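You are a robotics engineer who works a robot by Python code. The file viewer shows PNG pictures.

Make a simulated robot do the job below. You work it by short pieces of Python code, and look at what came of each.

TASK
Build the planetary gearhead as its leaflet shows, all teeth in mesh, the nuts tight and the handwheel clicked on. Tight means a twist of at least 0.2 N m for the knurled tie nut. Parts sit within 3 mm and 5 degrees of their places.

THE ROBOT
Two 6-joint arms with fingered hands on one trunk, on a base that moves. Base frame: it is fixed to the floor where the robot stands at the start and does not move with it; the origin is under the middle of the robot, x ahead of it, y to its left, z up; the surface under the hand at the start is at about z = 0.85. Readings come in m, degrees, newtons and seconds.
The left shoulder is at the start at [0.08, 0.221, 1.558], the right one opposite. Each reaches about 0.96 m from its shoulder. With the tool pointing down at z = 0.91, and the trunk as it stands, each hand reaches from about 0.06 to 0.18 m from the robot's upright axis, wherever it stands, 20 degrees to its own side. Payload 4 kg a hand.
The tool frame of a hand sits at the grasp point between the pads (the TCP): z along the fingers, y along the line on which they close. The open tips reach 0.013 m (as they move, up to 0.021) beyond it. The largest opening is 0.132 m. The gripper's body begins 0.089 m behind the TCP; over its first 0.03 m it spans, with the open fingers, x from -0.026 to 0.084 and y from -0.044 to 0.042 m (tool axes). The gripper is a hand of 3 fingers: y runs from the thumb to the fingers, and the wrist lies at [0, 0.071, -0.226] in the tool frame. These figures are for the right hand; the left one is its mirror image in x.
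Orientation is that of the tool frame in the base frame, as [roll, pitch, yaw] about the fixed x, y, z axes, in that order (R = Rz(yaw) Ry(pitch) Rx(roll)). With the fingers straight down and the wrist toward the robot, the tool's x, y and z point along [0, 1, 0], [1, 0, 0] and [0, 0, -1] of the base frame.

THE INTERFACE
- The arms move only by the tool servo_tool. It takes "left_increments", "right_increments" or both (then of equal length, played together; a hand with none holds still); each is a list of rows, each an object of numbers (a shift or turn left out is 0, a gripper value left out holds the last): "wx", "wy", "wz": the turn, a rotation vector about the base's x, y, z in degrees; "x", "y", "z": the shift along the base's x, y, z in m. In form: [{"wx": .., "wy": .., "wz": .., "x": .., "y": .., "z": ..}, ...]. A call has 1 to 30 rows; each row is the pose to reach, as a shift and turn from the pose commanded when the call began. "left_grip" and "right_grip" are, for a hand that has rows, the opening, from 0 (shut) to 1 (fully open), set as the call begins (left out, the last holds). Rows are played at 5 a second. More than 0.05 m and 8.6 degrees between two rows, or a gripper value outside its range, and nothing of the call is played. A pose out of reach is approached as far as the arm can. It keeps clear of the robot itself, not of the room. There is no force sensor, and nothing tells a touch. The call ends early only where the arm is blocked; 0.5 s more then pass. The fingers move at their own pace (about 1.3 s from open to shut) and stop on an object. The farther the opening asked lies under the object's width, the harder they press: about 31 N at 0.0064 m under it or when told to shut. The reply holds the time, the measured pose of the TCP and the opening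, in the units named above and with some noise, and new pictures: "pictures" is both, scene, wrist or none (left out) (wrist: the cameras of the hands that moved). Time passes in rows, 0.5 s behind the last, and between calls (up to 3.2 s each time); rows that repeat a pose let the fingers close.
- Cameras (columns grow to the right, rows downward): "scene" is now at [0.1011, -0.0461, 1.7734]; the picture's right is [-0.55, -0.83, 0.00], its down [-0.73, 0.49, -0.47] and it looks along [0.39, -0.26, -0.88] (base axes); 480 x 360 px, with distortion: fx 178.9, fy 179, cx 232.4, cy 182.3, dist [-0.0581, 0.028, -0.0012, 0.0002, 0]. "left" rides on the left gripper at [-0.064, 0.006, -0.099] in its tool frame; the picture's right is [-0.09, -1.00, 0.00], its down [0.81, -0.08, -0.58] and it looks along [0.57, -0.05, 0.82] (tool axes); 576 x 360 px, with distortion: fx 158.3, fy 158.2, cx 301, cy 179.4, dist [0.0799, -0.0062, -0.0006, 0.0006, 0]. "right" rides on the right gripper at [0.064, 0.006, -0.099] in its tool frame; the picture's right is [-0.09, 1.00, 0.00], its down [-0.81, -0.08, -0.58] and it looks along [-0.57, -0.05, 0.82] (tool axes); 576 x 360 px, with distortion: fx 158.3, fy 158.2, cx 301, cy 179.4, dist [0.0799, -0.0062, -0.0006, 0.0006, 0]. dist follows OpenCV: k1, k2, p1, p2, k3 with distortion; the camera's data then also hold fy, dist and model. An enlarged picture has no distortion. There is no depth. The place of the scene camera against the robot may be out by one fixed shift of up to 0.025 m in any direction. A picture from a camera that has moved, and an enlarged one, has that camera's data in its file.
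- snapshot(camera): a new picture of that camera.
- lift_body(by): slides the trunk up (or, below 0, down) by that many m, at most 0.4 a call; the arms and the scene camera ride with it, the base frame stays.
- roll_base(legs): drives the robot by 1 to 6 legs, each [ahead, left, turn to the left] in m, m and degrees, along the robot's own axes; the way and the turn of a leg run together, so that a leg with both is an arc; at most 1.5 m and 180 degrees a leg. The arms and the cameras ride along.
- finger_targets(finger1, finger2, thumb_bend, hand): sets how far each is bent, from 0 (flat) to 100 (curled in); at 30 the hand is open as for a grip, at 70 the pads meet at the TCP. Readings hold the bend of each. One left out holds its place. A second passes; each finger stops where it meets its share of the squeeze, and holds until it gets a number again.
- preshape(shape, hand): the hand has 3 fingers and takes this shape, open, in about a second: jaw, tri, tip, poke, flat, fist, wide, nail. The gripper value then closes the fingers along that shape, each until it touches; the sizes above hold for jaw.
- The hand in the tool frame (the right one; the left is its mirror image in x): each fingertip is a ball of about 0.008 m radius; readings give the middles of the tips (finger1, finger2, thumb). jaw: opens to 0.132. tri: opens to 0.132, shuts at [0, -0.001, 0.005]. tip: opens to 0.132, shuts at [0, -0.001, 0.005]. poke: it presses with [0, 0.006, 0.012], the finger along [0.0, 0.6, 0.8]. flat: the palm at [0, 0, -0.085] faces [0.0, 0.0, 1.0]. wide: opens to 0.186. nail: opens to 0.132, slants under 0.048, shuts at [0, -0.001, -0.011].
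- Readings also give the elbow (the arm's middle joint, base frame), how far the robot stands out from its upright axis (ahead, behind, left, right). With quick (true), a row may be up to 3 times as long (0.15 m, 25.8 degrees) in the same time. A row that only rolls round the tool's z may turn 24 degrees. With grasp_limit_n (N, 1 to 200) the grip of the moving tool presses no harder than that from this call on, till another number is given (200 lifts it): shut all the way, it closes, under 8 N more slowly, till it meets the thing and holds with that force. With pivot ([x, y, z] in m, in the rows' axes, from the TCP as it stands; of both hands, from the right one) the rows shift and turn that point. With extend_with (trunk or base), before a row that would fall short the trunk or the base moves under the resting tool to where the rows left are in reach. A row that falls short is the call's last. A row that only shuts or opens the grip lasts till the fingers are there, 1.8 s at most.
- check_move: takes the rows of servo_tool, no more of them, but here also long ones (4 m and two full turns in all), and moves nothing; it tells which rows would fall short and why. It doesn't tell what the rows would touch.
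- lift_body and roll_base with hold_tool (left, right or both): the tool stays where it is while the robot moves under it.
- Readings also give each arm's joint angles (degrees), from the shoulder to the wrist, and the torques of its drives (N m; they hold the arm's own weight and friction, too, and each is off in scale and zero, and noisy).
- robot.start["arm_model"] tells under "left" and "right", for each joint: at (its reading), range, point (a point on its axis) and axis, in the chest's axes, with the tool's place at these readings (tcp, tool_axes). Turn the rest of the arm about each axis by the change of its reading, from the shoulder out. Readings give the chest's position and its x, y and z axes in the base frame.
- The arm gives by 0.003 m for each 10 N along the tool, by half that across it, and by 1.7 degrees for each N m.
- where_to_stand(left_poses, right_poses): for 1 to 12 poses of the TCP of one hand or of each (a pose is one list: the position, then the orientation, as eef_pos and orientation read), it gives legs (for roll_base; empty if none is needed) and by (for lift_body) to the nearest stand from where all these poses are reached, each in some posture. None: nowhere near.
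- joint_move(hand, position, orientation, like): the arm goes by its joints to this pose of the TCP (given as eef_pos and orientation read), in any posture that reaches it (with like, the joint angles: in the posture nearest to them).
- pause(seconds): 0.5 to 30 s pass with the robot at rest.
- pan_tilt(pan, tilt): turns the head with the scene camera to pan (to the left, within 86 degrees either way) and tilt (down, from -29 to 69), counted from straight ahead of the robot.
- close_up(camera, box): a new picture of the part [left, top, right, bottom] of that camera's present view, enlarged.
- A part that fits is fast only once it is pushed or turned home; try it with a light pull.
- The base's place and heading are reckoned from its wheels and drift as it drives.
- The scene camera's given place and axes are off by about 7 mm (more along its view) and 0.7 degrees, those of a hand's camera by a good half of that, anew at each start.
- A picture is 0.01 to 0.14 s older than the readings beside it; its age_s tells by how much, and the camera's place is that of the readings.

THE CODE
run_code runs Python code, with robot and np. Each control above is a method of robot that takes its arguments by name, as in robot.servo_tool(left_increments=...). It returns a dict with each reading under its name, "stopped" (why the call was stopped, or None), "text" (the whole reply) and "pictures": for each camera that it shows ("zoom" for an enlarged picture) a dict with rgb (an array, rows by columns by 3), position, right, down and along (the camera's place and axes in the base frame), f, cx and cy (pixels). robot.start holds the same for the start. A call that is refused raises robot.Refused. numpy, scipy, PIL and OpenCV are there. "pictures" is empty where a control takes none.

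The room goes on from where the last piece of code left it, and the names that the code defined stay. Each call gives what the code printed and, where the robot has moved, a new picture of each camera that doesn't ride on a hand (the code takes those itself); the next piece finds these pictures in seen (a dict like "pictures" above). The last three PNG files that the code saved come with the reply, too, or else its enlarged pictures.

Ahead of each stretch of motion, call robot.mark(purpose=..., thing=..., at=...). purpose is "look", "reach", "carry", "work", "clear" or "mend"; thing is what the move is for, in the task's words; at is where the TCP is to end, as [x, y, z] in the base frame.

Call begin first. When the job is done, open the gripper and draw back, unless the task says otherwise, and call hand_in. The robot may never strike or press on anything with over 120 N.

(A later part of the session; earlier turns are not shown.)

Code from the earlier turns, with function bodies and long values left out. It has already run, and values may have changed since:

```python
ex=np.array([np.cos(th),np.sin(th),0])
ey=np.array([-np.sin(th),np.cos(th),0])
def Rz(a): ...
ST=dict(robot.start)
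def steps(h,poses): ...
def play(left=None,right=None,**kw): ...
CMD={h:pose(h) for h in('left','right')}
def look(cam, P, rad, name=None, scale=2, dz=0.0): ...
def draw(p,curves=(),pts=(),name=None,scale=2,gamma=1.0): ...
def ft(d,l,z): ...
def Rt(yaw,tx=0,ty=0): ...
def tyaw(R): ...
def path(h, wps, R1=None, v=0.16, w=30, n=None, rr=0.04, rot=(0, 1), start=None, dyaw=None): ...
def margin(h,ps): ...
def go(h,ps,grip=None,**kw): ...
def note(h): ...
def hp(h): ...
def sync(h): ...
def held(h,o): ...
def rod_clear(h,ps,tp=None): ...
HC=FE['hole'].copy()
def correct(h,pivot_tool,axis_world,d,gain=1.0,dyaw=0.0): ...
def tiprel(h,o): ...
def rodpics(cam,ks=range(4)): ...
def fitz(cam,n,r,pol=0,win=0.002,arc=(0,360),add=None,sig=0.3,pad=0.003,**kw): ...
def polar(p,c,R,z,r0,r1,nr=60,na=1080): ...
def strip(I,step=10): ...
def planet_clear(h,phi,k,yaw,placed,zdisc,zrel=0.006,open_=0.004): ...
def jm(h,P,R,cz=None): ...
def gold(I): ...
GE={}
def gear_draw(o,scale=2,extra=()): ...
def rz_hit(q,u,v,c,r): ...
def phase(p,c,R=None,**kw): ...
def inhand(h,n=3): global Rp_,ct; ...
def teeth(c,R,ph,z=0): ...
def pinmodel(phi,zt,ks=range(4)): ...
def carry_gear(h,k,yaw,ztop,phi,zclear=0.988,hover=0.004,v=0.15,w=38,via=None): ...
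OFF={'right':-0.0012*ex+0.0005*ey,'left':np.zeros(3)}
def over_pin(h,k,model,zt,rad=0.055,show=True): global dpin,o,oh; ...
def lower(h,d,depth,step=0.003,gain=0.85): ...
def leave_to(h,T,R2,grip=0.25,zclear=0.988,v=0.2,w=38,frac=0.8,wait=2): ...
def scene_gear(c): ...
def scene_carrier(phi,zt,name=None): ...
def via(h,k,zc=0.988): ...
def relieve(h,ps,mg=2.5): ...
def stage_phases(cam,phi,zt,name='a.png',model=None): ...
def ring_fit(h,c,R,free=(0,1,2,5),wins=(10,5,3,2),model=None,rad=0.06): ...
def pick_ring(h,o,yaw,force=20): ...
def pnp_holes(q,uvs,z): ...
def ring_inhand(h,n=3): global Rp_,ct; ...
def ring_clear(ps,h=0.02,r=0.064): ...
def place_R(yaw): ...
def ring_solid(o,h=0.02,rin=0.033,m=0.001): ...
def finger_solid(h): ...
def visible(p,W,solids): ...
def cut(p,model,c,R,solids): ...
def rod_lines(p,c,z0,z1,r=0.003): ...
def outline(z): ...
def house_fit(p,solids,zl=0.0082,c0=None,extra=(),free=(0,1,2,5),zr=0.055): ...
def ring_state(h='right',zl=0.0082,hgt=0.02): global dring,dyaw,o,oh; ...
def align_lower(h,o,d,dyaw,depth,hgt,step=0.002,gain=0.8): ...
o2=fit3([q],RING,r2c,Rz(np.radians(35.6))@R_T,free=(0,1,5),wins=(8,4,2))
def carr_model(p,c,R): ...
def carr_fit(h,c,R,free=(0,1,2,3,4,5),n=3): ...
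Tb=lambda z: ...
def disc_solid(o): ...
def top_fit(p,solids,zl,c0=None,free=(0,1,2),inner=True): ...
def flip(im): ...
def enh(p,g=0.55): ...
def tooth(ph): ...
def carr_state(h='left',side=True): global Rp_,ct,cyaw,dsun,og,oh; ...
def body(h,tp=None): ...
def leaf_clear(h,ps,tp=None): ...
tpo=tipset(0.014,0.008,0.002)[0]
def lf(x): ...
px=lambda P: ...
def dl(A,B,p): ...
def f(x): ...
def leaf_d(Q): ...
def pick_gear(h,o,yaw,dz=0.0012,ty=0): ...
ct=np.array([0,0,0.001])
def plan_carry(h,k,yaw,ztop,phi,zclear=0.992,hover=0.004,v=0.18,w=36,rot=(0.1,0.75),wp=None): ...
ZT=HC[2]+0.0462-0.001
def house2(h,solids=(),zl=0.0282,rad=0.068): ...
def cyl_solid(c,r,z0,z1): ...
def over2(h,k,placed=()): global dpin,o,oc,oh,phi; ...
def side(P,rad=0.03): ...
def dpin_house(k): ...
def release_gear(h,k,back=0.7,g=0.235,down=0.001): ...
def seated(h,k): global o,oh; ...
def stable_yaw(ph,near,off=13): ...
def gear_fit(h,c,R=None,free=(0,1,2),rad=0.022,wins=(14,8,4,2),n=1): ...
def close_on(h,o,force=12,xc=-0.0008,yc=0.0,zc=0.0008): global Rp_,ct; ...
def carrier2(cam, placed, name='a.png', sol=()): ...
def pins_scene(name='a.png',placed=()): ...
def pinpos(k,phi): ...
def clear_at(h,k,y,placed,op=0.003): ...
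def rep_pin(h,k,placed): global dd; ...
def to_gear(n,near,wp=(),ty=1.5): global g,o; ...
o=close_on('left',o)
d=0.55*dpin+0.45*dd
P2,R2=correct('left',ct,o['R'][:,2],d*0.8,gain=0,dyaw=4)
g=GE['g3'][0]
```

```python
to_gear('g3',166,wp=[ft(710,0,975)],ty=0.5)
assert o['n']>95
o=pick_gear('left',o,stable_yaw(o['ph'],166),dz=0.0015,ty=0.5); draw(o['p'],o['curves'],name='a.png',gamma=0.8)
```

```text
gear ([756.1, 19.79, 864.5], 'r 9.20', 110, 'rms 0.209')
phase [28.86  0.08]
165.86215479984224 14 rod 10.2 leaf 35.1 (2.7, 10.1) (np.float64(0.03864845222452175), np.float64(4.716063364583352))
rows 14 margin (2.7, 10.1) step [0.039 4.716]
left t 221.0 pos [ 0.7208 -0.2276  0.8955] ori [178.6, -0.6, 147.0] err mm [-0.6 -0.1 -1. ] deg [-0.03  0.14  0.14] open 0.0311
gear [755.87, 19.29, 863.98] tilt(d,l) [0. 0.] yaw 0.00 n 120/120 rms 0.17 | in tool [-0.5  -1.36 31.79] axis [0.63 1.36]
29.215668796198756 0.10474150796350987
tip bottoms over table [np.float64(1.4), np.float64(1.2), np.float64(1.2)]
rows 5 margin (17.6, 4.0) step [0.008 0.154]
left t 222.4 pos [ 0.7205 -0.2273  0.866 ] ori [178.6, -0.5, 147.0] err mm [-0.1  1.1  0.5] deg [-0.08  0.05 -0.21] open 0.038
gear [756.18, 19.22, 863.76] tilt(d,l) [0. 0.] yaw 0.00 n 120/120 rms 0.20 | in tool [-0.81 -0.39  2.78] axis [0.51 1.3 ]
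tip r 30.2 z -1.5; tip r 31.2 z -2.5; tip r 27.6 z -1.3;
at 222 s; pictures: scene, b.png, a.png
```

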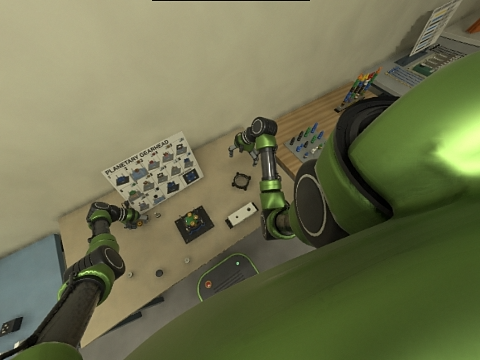

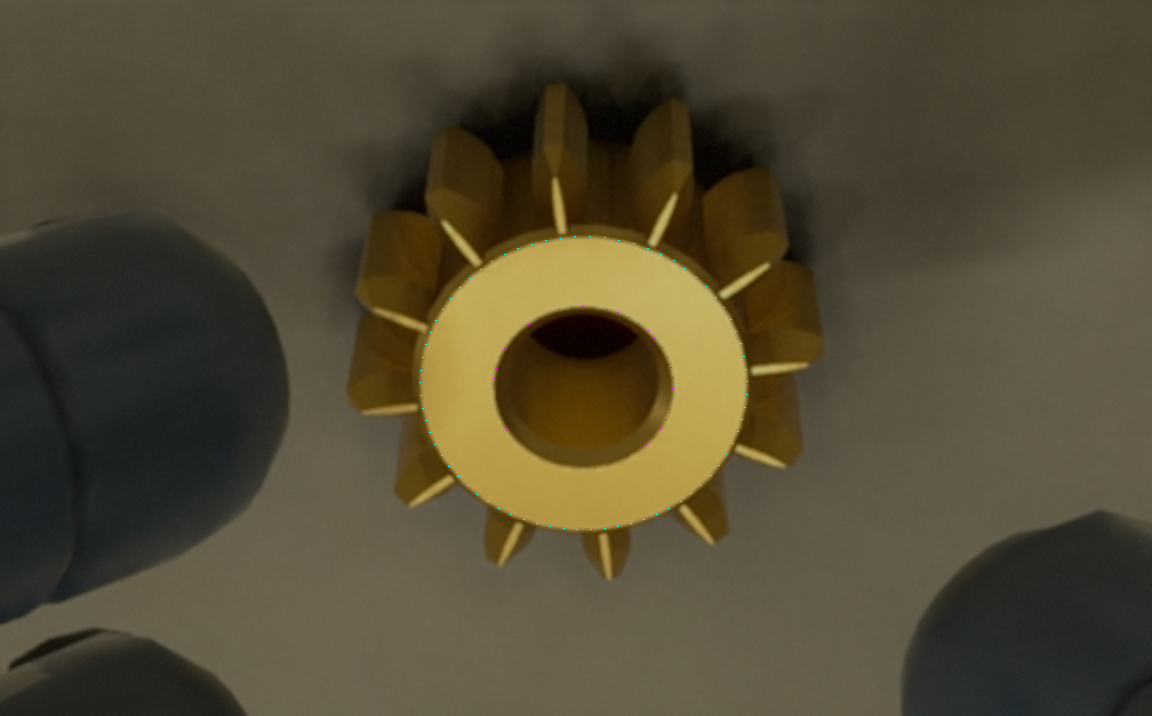

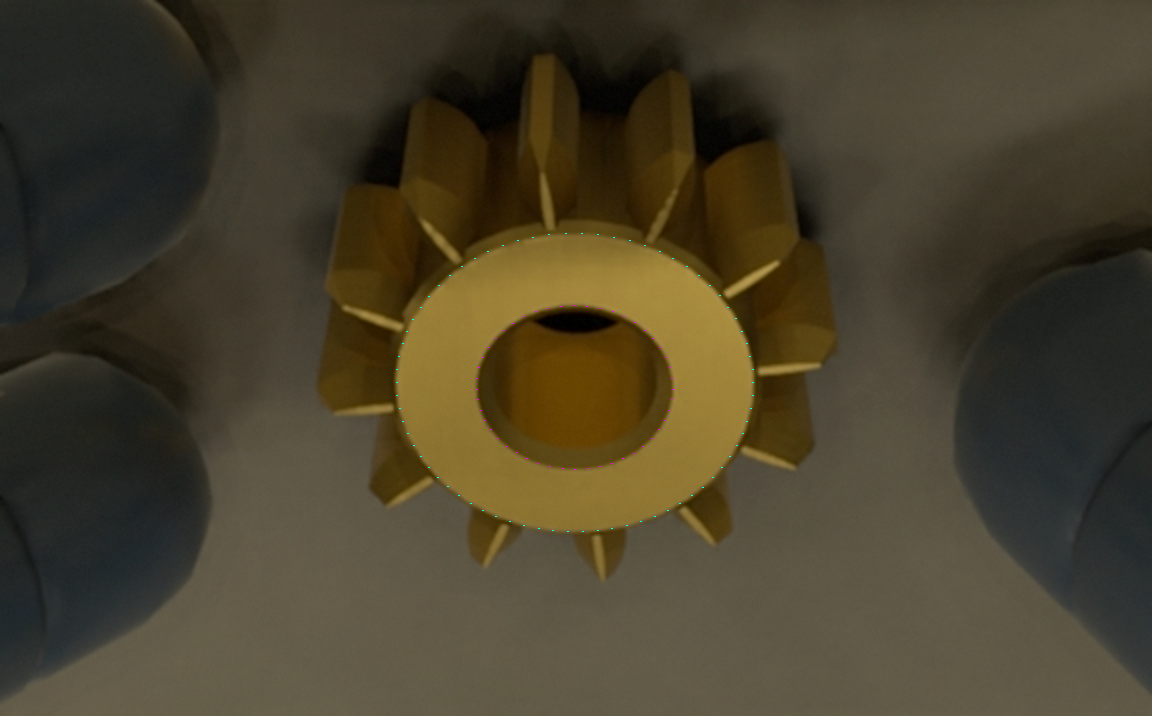

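```python
o=close_on('left',o)
dc,ph2=carrier2('right',[0,2,3],'b.png')
for y in range(164,180,2): print(y,clear_at('left',1,y,[0,2,3]),'phase',(y+12.5)%30)
```

```text
rows 4 margin (15.9, 3.2) step [0.002 0.   ]
left t 223.8 pos [ 0.72   -0.2282  0.8645] ori [178.8, -0.4, 146.9] err mm [-0.5  0.4  0.6] deg [-0.31  0.08 -0.31] open 0.0193
gear [756.7, 18.33, 863.6] tilt(d,l) [-0.14  0.69] yaw 0.00 n 120/120 rms 0.15 | in tool [-1.26 -0.61  1.32] axis [0.77 1.78]
tip r 19.5 z -3.4; tip r 20.5 z -1.7; tip r 18.5 z -2.0; 
phase 28.112591682074644 yaw 165.86085550457892
house [599.13, -223.97, 895.87] tilt(d,l) [0. 0.] yaw 0.00 n 349/429 rms 0.37
carrier [600.13, -224.0, 930.07] tilt(d,l) [0. 0.] yaw -9.70 n 212/324 rms 0.30
carrier-house [ 1.00e+00 -3.00e-02  3.42e+01]
164 [ 5.8 99.   0.3] phase 26.5
166 [ 6.7 99.   0.9] phase 28.5
168 [ 7.5 99.   1.5] phase 0.5
170 [ 8.3 99.   2.2] phase 2.5
172 [ 9.1 99.   2.9] phase 4.5
174 [ 9.9 99.   3.4] phase 6.5
176 [10.6 99.   2.7] phase 8.5
178 [11.3 99.   2. ] phase 10.5
at 224 s; pictures: scene, a.png, b.png
```

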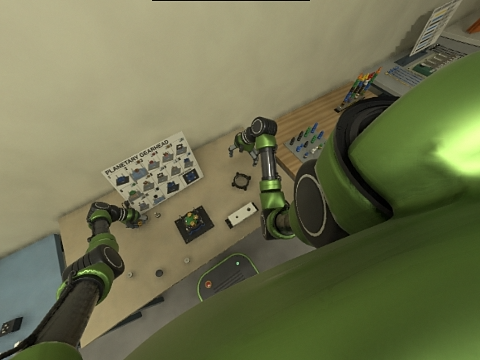

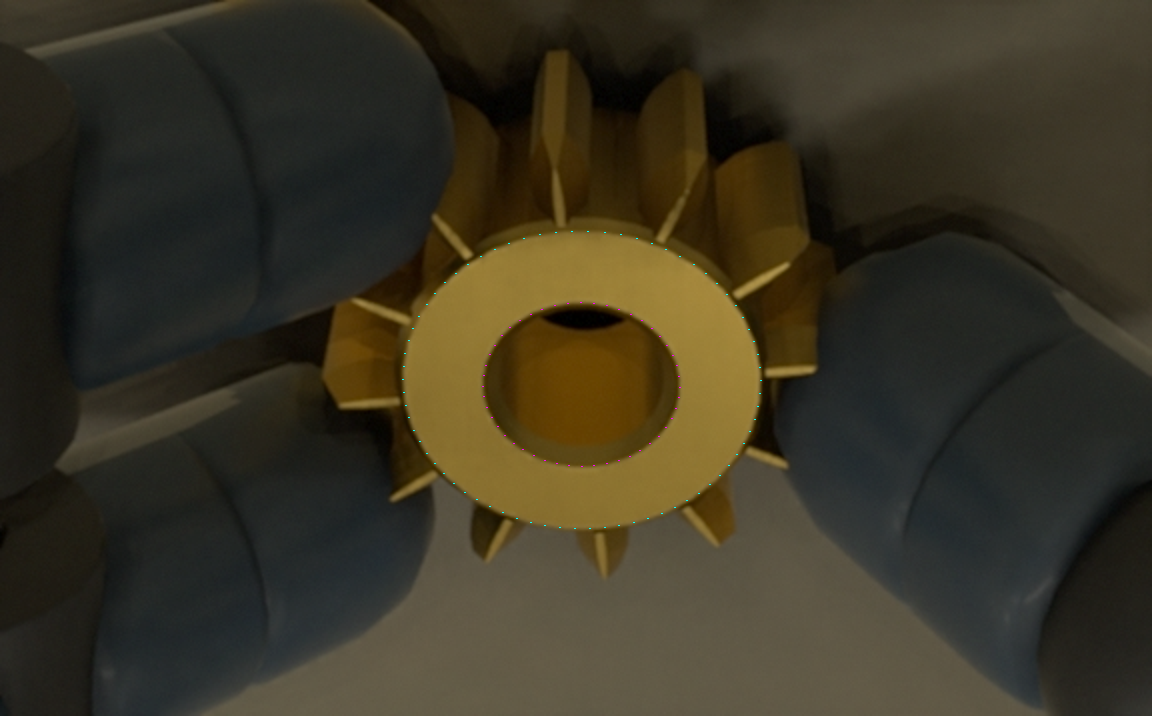

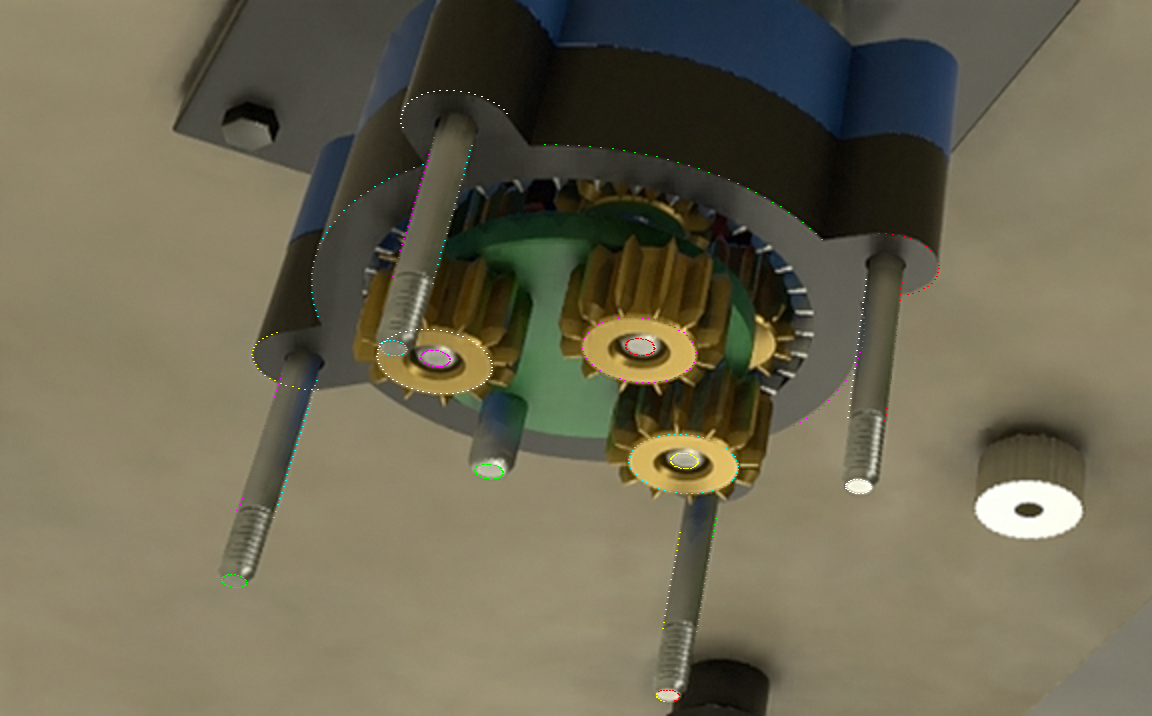

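```python
phi=-9.7; DC=0.001*ex
P=hp('left')[0]
ps=plan_carry('left',1,172.5,ZT,phi,wp=[P+[0,0,0.03]-0.004*ex,ft(700,-30,985)],rot=(0.3,0.9),v=0.2,zclear=0.992)
robot.mark(purpose='carry',thing='planet gear',at=[float(x) for x in ps[-1][0]-[0,0,0.01]])
go('left',ps); rep_pin('left',1,[0,2,3])
```

```text
rod clearance 9.2 end 9.2 leaf 24.1 (11.9, 12.3) (np.float64(0.03723592206647112), np.float64(1.1421380059842152)) 14
rows 14 margin (11.9, 12.3) step [0.037 1.142]
left t 226.9 pos [ 0.5019 -0.3859  0.9572] ori [177.5, -0.7, 153.6] err mm [-2.  -0.5 -3.4] deg [ 0.61 -0.38  0.08] open 0.0187
gear [602.68, -201.47, 956.7] tilt(d,l) [0.31 0.24] yaw 6.68 n 105/120 rms 0.19 | in tool [-1.76 -0.1   1.35] axis [0.49 2.77]
tip r 18.8 z -3.1; tip r 20.4 z -1.5; tip r 17.9 z -1.9; 
phase 4.3 0.123
house [597.59, -225.78, 894.8] tilt(d,l) [0. 0.] yaw 0.00 n 225/313 rms 0.37
carrier [598.48, -225.76, 929.0] tilt(d,l) [0. 0.] yaw -9.79 n 59/98 rms 0.38
gear bottom - pin top [0.04 0.59 2.5 ] phi -9.79 carrier-house [8.90e-01 2.00e-02 3.42e+01] hand-house [ 3.37 24.58 63.28] [0.27, 8.95, 0.57, 5.76, 0.57, 0.26, 0.07]
by house -0.02 0.61 2.5
at 227 s; pictures: scene, a.png, b.png
```

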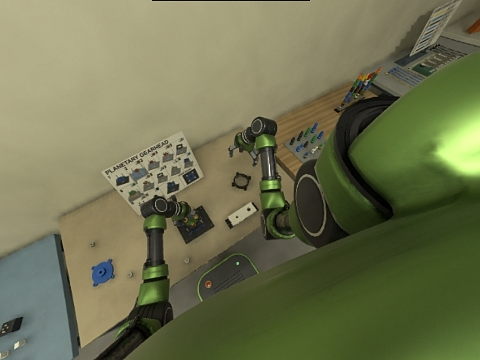

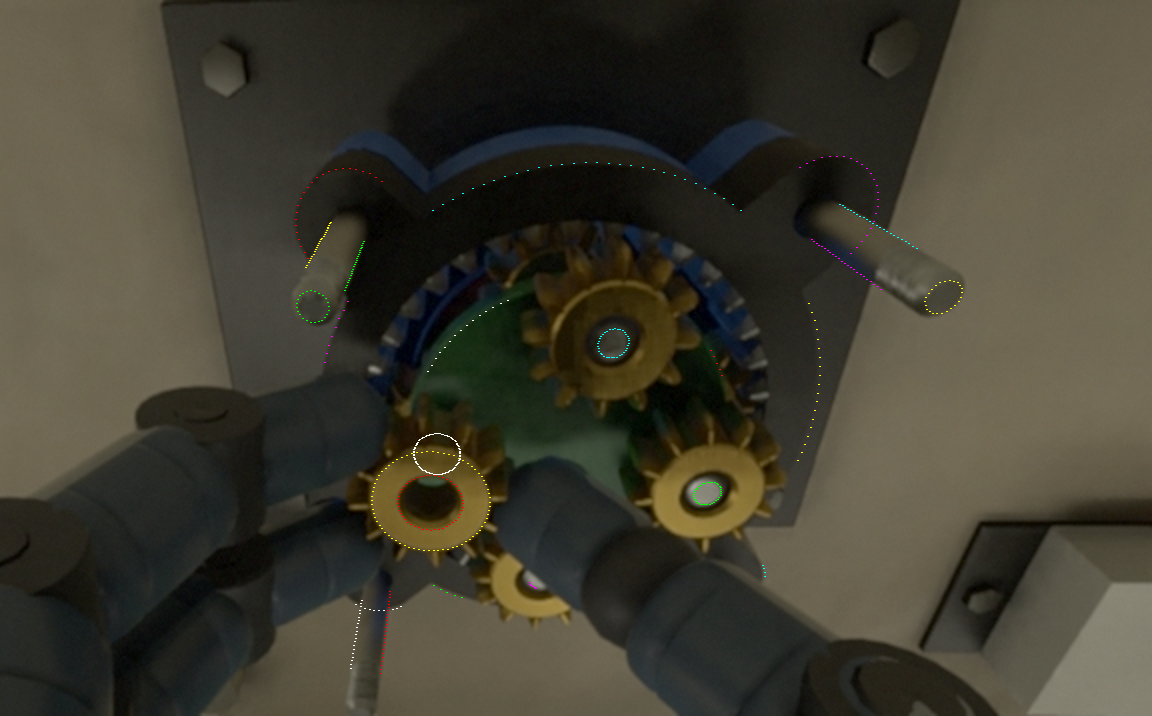

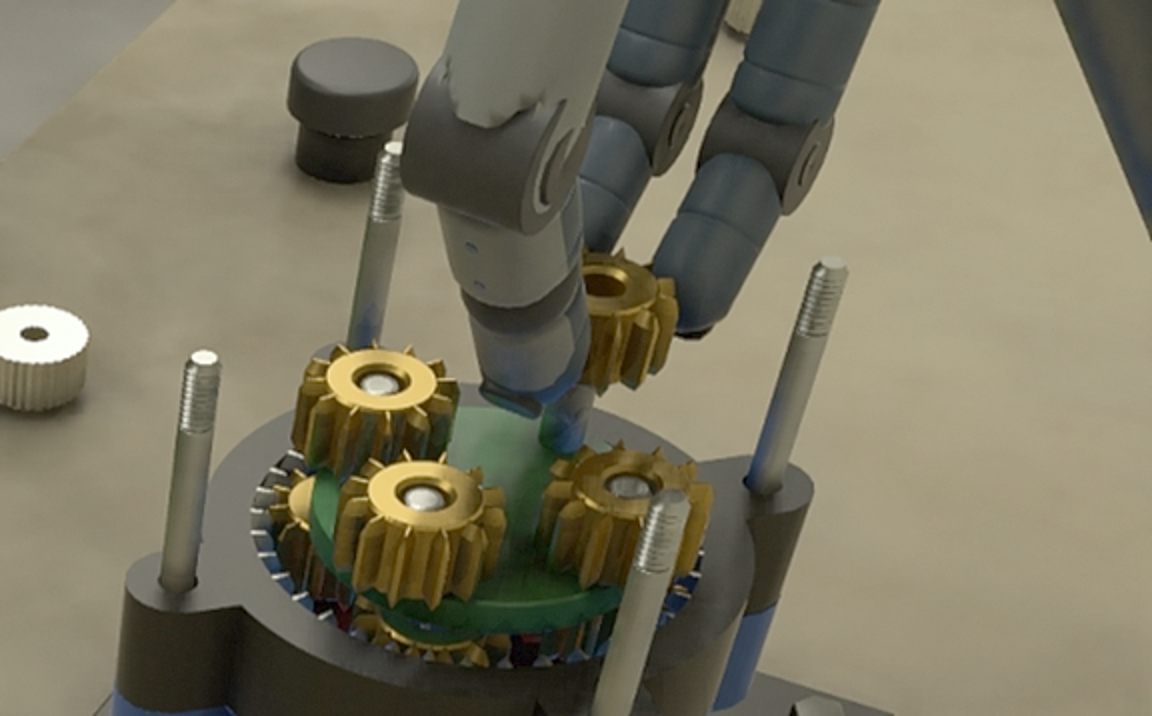

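```python
lower('left',0.5*dpin+0.5*dd,0.0074,step=0.0025,gain=0.6); rep_pin('left',1,[0,2,3])
```

```text
rows 4 margin (31.0, 0.9) step [0.002 0.   ]
left t 228.1 pos [ 0.5026 -0.3866  0.9512] ori [177.5, -0.7, 153.6] err mm [-1.2 -0.8 -2. ] deg [ 0.61 -0.38  0.08] open 0.0187
gear [603.66, -202.16, 950.49] tilt(d,l) [0.28 0.35] yaw 6.67 n 99/120 rms 0.19 | in tool [-1.76 -0.1   1.36] axis [0.49 2.84]
tip r 18.8 z -3.0; tip r 20.4 z -1.5; tip r 17.9 z -1.9; 
phase 4.1 0.202
house [598.48, -226.18, 895.98] tilt(d,l) [0. 0.] yaw 0.00 n 217/314 rms 0.37
carrier [599.4, -226.06, 930.18] tilt(d,l) [0. 0.] yaw -9.44 n 55/119 rms 0.31
gear bottom - pin top [ 0.25  0.15 -4.89] phi -9.44 carrier-house [ 0.92  0.12 34.2 ] hand-house [ 3.45 24.29 55.9 ] [-0.1, 9.64, 0.46, 5.66, 0.48, 0.27, 0.05]
by house 0.07 0.29 -4.89
at 228 s; pictures: scene, a.png, b.png
```

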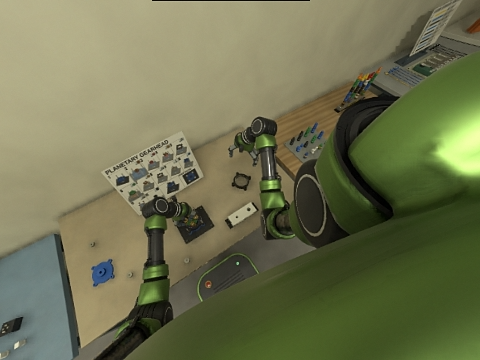

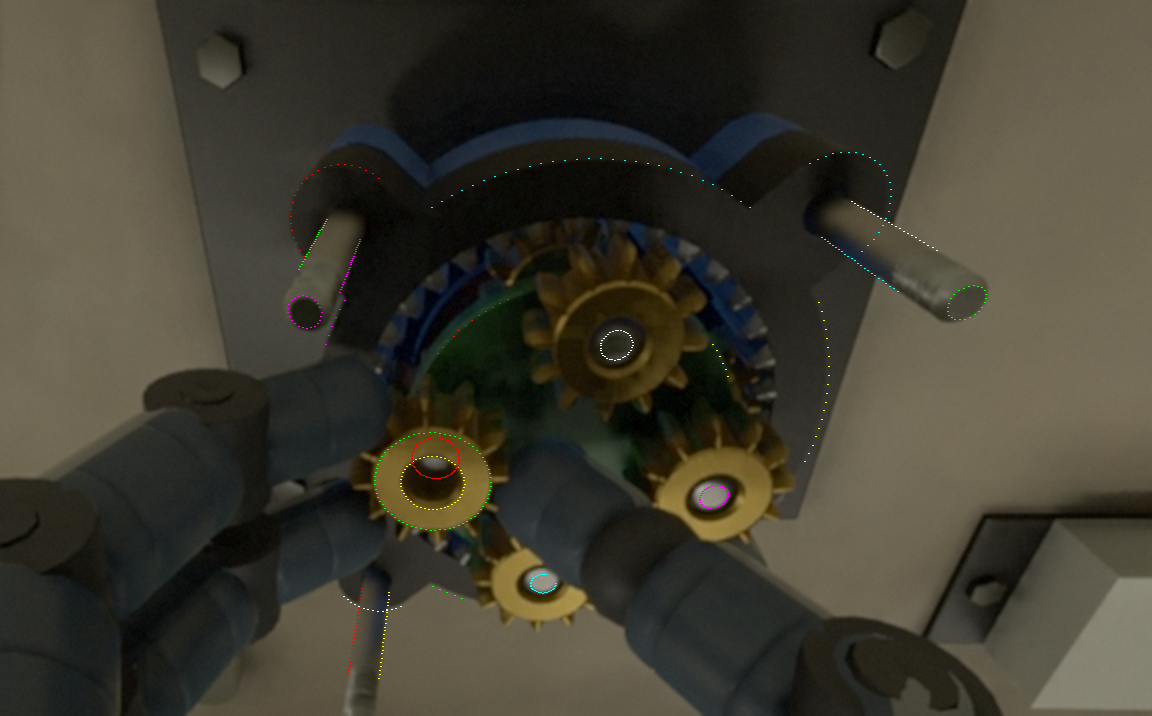

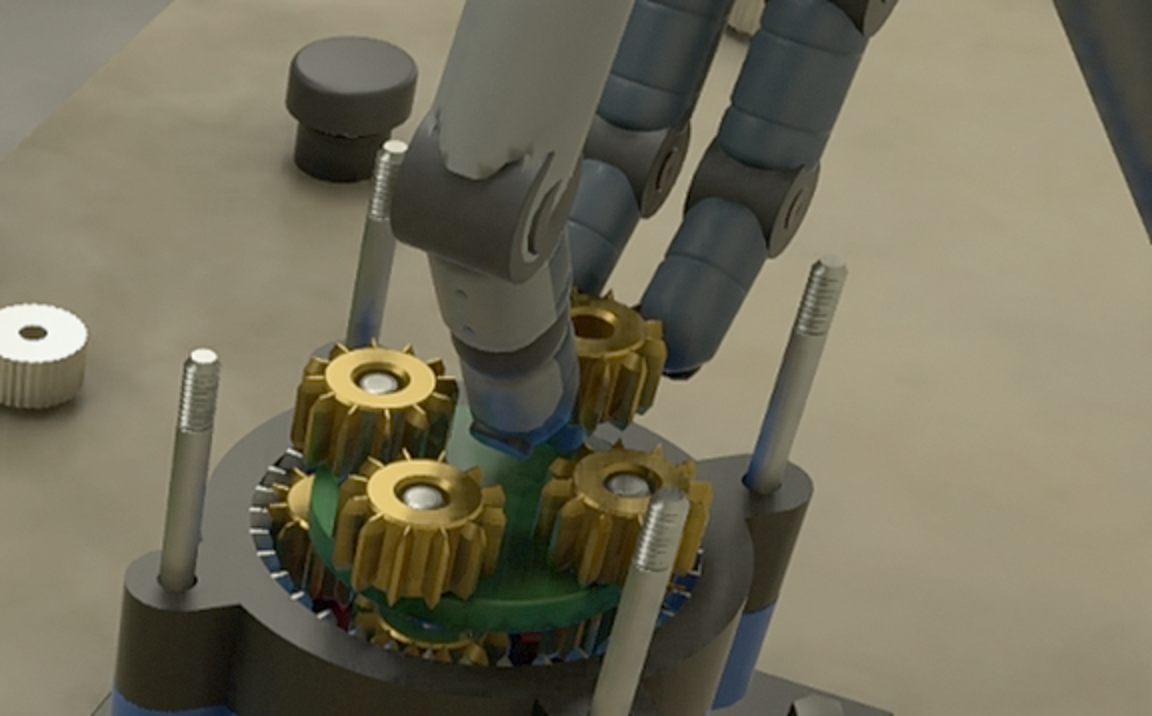

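```python
release_gear('left',1,back=0.0,down=0.0,g=0.23); seated('left',1)
SS=ft(747,-81,865)
q=look('scene',SS+[0,0,0.015],0.03,'b.png',2); qs=q
q=look('right',SS+[0,0,0.015],0.03); flip(draw(enh(q,0.7))).save('c.png'); qr=q
```

```text
rod clearance open 10.0
rows 3 margin (31.8, 0.9) step [0. 0.]
left t 229.7 pos [ 0.5027 -0.3866  0.9513] ori [177.6, -0.8, 153.6] err mm [-1.1 -0.8 -1.9] deg [ 0.56 -0.25  0.08] open 0.0302
house [598.41, -226.26, 895.91] tilt(d,l) [0. 0.] yaw 0.00 n 241/327 rms 0.37
gear top - floor [ 4.71 23.61 46.77] n 118 phase 3.8 az 78.7
at 230 s; pictures: scene, a.png, b.png, c.png
```

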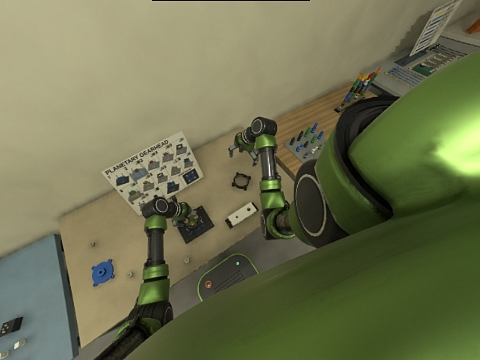

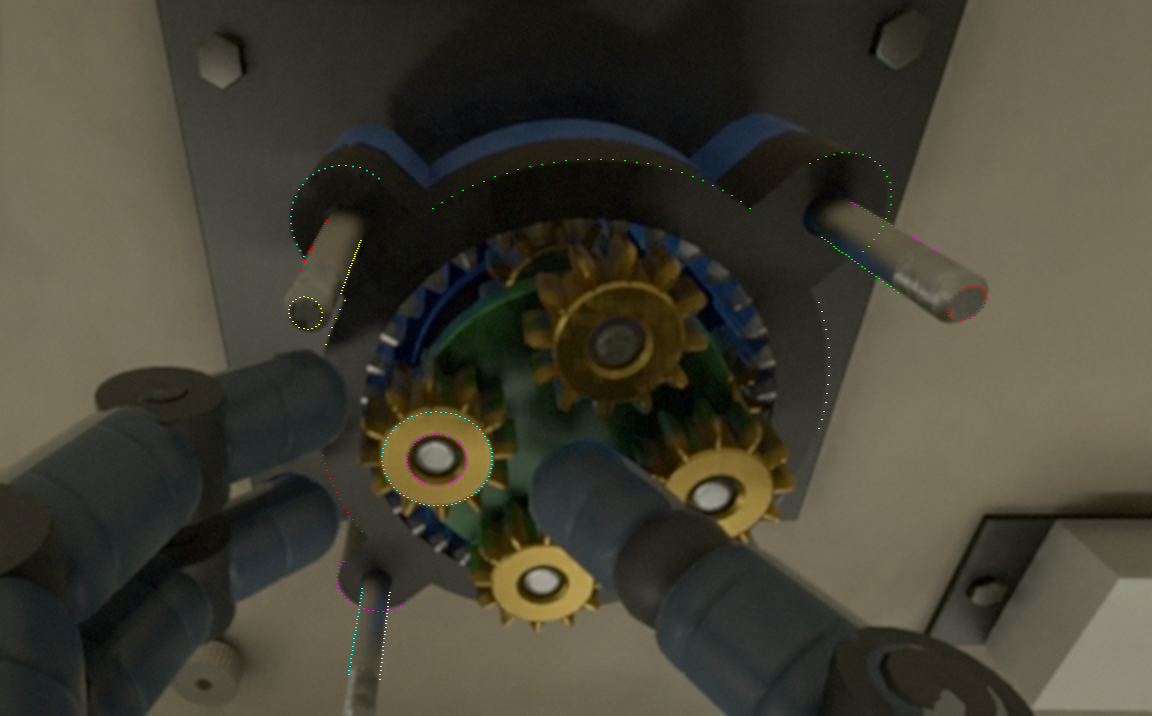

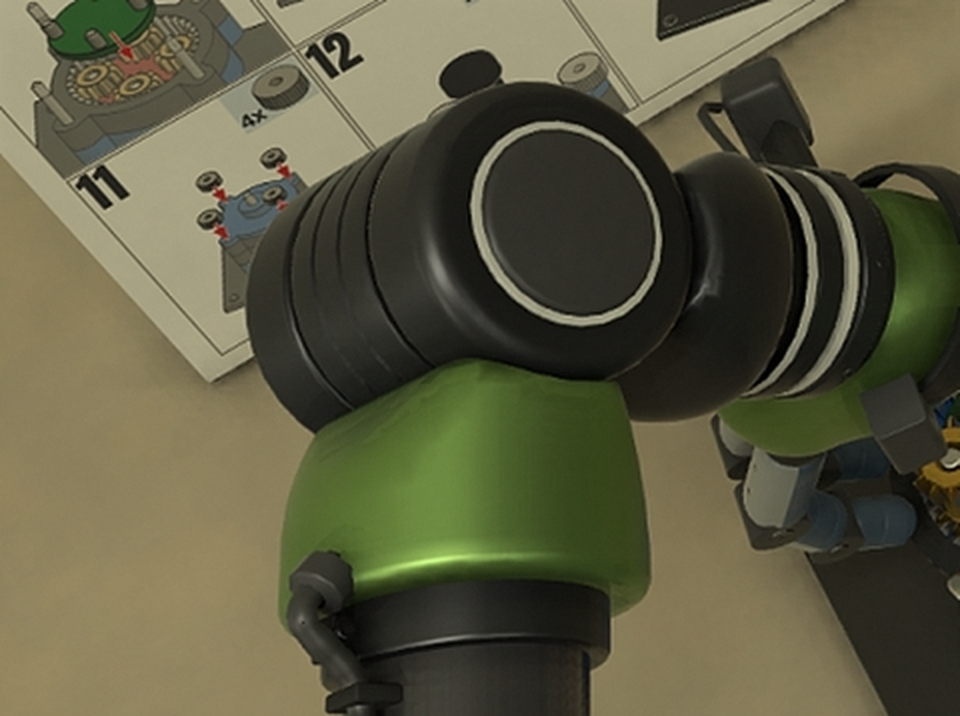

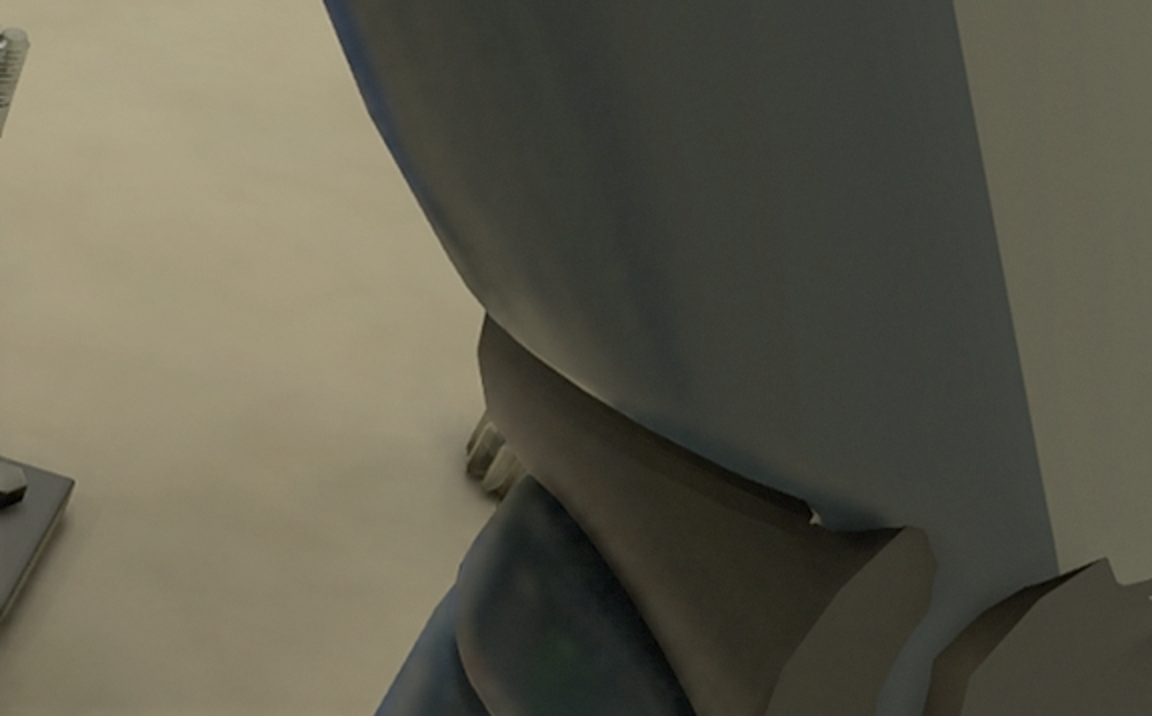

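```python
o2n=ring_fit('right',o2['c'],o2['R']); assert o2n['n']>200; o2=o2n
ry=float(np.degrees(np.arctan2(o2['R'][:,0]@ey,o2['R'][:,0]@ex)))
sync('left'); sync('right'); P,R=CMD['left']
TL=SS+[0,0,0.10]-0.005*ex; RL=Rt(172.5,-1.5,0.5)
pl=path('left',[np.r_[P[:2],0.992],np.r_[P[:2]*0.3+0.7*TL[:2],0.99],TL],RL,v=0.16,rot=(0.3,0.9),rr=0.025); pl=pl+[pl[-1]]
pr=path('right',[o2['c']+[0,0,0.032]],Rt(ry-90,-0.5),n=len(pl)-1)
print(len(pl),rod_clear('left',pl),leaf_clear('left',pl),margin('left',pl),margin('right',pr),steps('right',pr),leaf_clear('right',pr))
robot.mark(purpose='reach',thing='second ring gear',at=[float(x) for x in o2['c']])
play(left=pl,right=pr,right_grip=0.82); note('left'); note('right')
o2=ring_fit('right',o2['c'],o2['R']); tiprel('right',o2); draw(o2['p'],o2['curves'],name='a.png',gamma=0.7)
qs=look('left',SS+[0,0,0.015],0.035,'b.png',2)
ph2,phs=stage_phases('left',phi,0.0464,'c.png')
```

```text
ring [670.6, -579.59, 871.35] tilt(d,l) [0. 0.] yaw 35.45 n 231/264 rms 0.25 | in tool [  0.41   0.56 213.73] axis [-0.03  0.36]
11 9.7 75.4 (20.6, 5.8) (23.4, 4.4) (np.float64(0.02423066294487397), np.float64(0.01992153582776638)) 166.5
left t 233.0 pos [ 0.6761 -0.3174  0.9641] ori [178.4, -0.7, 154.1] err mm [ 0.9  0.8 -0.9] deg [0.18 0.14 0.6 ] open 0.0302
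right t 233.0 pos [ 0.4467 -0.764   0.9035] ori [179.6, 0.0, -73.6] err mm [1.3 2.3 0.2] deg [ 0.03 -0.1  -0.05] open 0.1081
ring [669.81, -578.34, 870.95] tilt(d,l) [0. 0.] yaw 35.48 n 232/264 rms 0.27 | in tool [ 0.88  1.51 32.94] axis [0.01 0.39]
tip r 61.3 z 28.1; tip r 62.2 z 28.5; tip r 64.7 z 28.0; 
carrier [598.86, -224.74, 943.39] tilt(d,l) [0. 0.] yaw -8.07 n 16/120 rms 0.37
0 [4.  2.8 2.6] 31 ridge [2.549e+01 1.000e-02] silh [14.77  0.  ]
1 [-0.1 -0.3 -0.1] 28 ridge [0.97 0.  ] silh [6.28 0.  ]
2 [5.6 3.2 2.7] 23 ridge [0.36 0.  ] silh [14.99  0.  ]
3 [-2.  -1.8 -1.6] 33 ridge [1.47 0.  ] silh [13.25  0.  ]
wanted 1.146500649168427
at 233 s; pictures: scene, a.png, b.png, c.png
```

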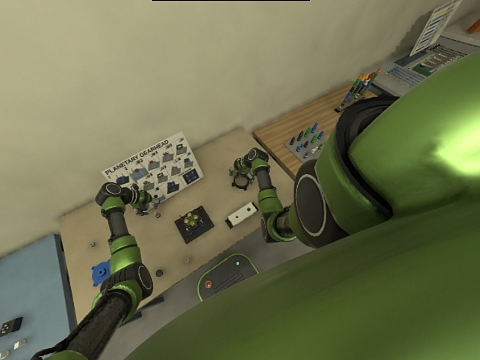

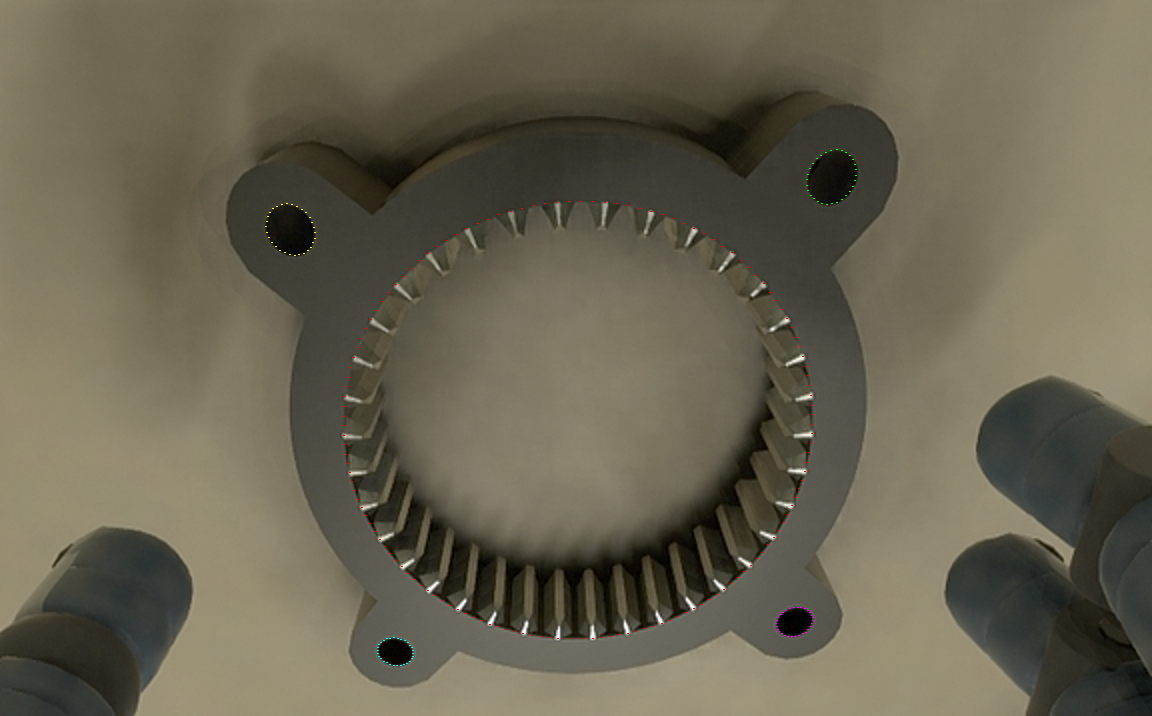

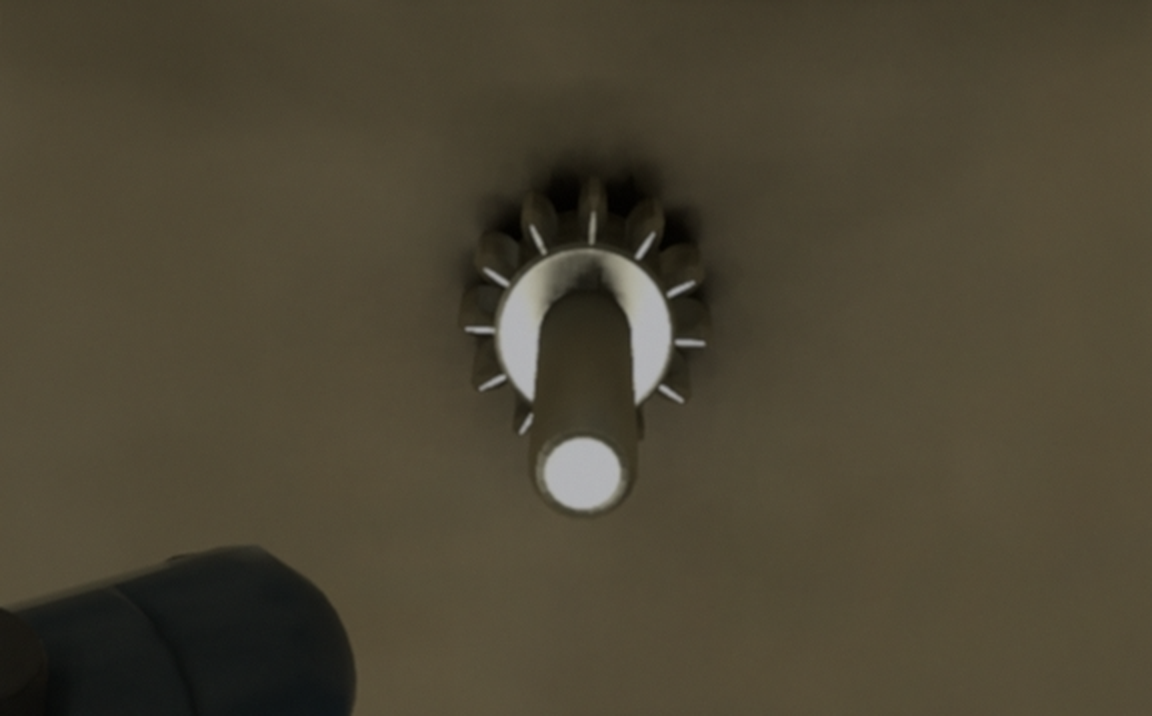

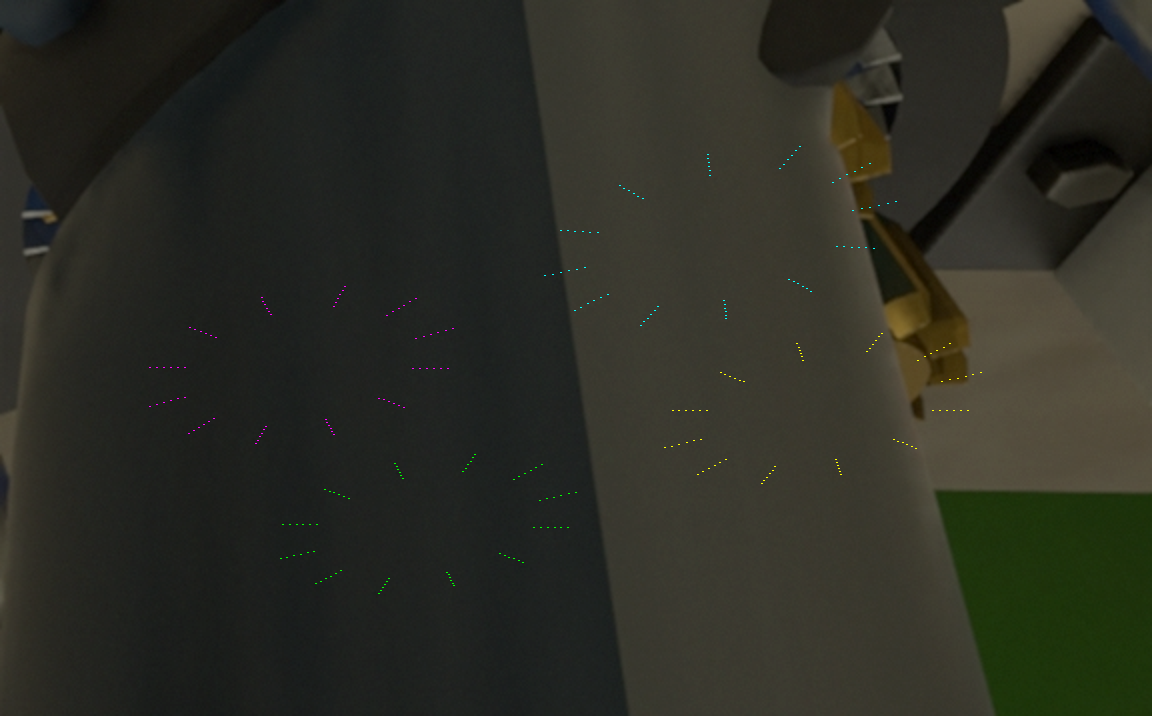

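```python
PINS,az=pins_scene('c.png',placed=[0,1,2,3])
q=look('scene',HC+[0,0,0.044],0.03)
print('phases',[np.round(phase(q,HC+v+[0,0,0.0006],half=50),2).tolist() for v in PINS],'wanted',(15-2*az)%30)
ry=float(np.degrees(np.arctan2(o2['R'][:,0]@ey,o2['R'][:,0]@ex)))
o=pick_ring('right',o2,ry-90); ct,Rp_=held('right',o); o=ring_inhand('right'); draw(o['p'],o['curves'],name='a.png',gamma=0.7); print(ST['right_fingertips'])
```

```text
0 24.22 -3.82 72 100
1 4.61 23.64 77 100
2 -22.87 4.31 83 100
3 -3.32 -23.48 76 100
centre 0.66 0.16 phi -9.67
phases [[29.2, 0.06], [6.22, 0.15], [0.25, 0.12], [9.58, 0.13]] wanted 4.344543408966302
rows 5 margin (47.7, 2.3) step [0.01  0.032]
right t 234.7 pos [ 0.4445 -0.7654  0.8659] ori [179.2, 0.0, -73.5] err mm [-0.7 -0.6 -2. ] deg [-0.09  0.29  0.02] open 0.1081
ring [669.93, -579.1, 870.65] tilt(d,l) [0. 0.] yaw 35.59 n 233/264 rms 0.31 | in tool [ 0.63 -0.45 -4.36] axis [0.02 0.81]
tip r 63.6 z -8.8; tip r 64.4 z -8.3; tip r 62.4 z -9.8; 
rows 4 margin (52.2, 0.7) step [0.001 0.   ]
right t 236.8 pos [ 0.4453 -0.7671  0.8665] ori [179.1, 0.0, -73.5] err mm [-0.4 -1.9 -1.4] deg [-0.11  0.38  0.02] open 0.0837
ring [670.45, -579.58, 871.39] tilt(d,l) [-0.26  0.11] yaw 35.63 n 228/264 rms 0.23 | in tool [-0.87 -0.23 -4.24] axis [-0.19  1.04]
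tip r 51.7 z -8.6; tip r 51.0 z -8.7; tip r 51.9 z -9.3; 
ring [670.42, -579.59, 871.37] tilt(d,l) [-0.3   0.13] yaw 35.63 n 232/264 rms 0.22 | in tool [-0.87 -0.21 -4.23] axis [-0.24  1.05]
tip r 51.6 z -8.6; tip r 51.0 z -8.7; tip r 51.9 z -9.3; 
[[0.0122, 0.0496, 0.0052], [-0.012, 0.0494, 0.0054], [0.0002, -0.0523, 0.0041]]
at 237 s; pictures: scene, c.png, a.png
```

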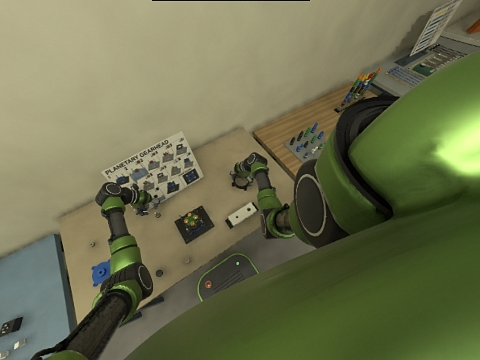

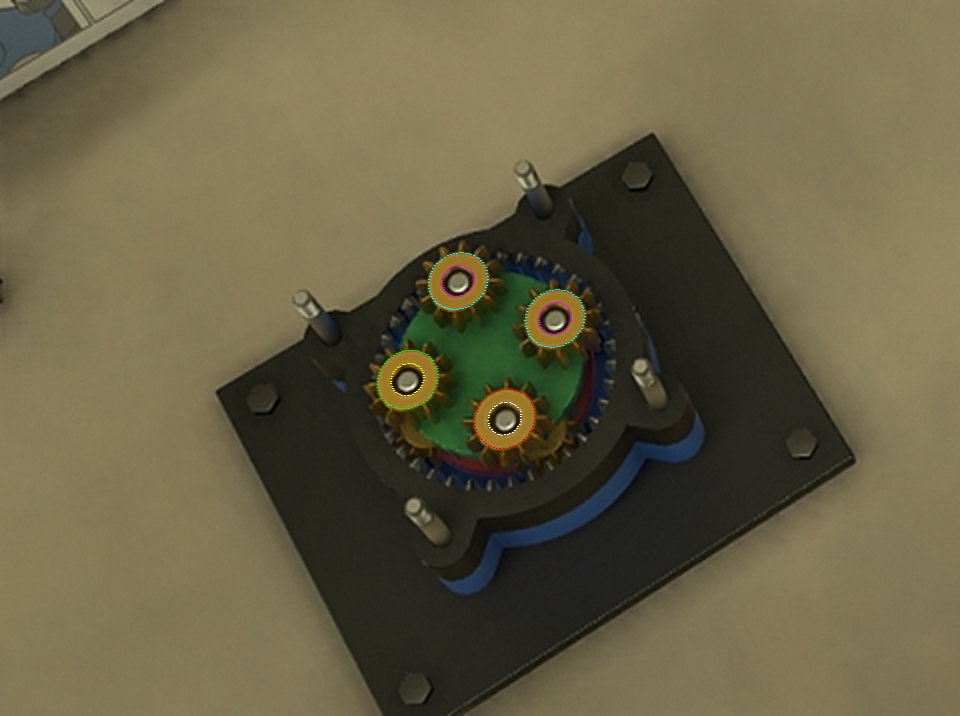

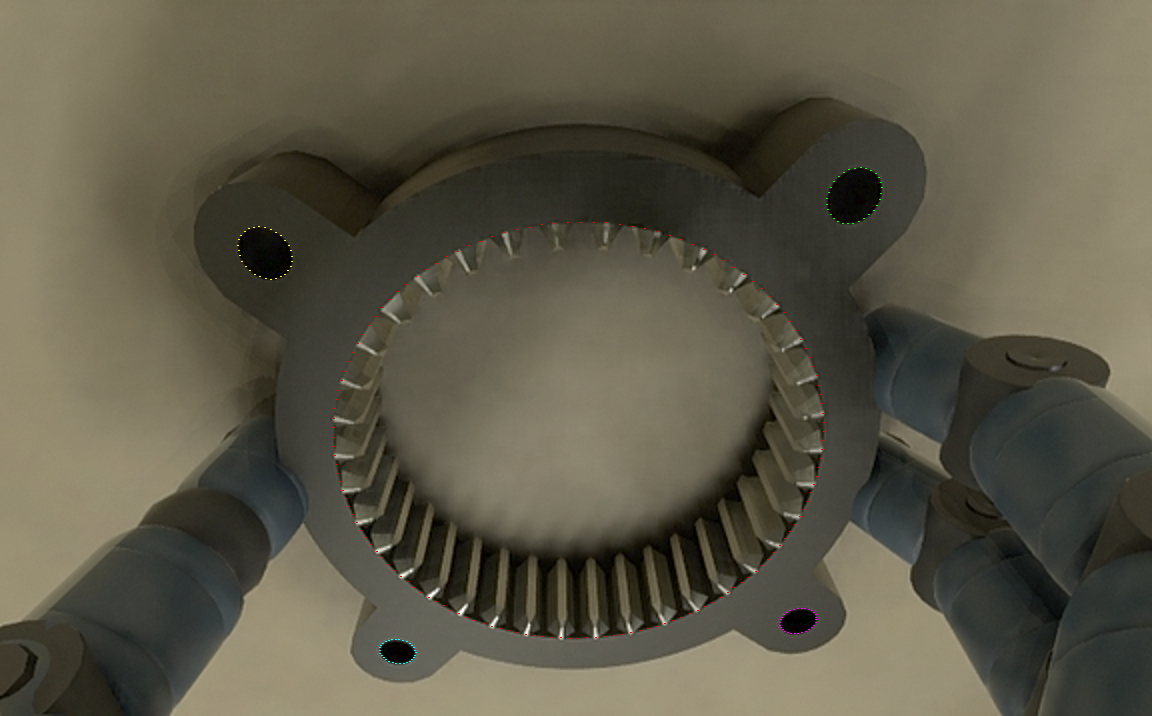

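```python
Rp_=Rp_@Rz(np.radians(-90)); sync('right'); P,R=CMD['right']
R2=place_R(0); print(tyaw(R2)); Tc=lambda z:np.r_[(HC+OFF['right'])[:2],z]-R2@ct
zh=0.9635+0.02+0.006
ps=path('right',[P+[0,0,0.04],np.r_[P[:2]*0.55+0.45*HC[:2],1.012],Tc(zh+0.016),Tc(zh)],R2,v=0.18,w=36,rot=(0.12,0.85),rr=0.03); ps=ps+[ps[-1]]
print(len(ps),ring_clear(ps),margin('right',ps),steps('right',ps),leaf_clear('right',ps))
Fl,rl=body('left'); Wl=hp('left')[0]+Fl@hp('left')[1].T; Fr,rr_=body('right'); print('hands',min((np.linalg.norm((p+Fr@R_.T)[:,None]-Wl[None],axis=-1)-rr_[:,None]-rl[None]).min() for p,R_ in ps))
```

```text
-0.04159527413497699
18 6.5 (24.7, 6.0) (np.float64(0.034237551008027084), np.float64(5.841497176701306)) 164.3
hands 0.0625087388770686
at 237 s; pictures: none, as the robot has not moved
```

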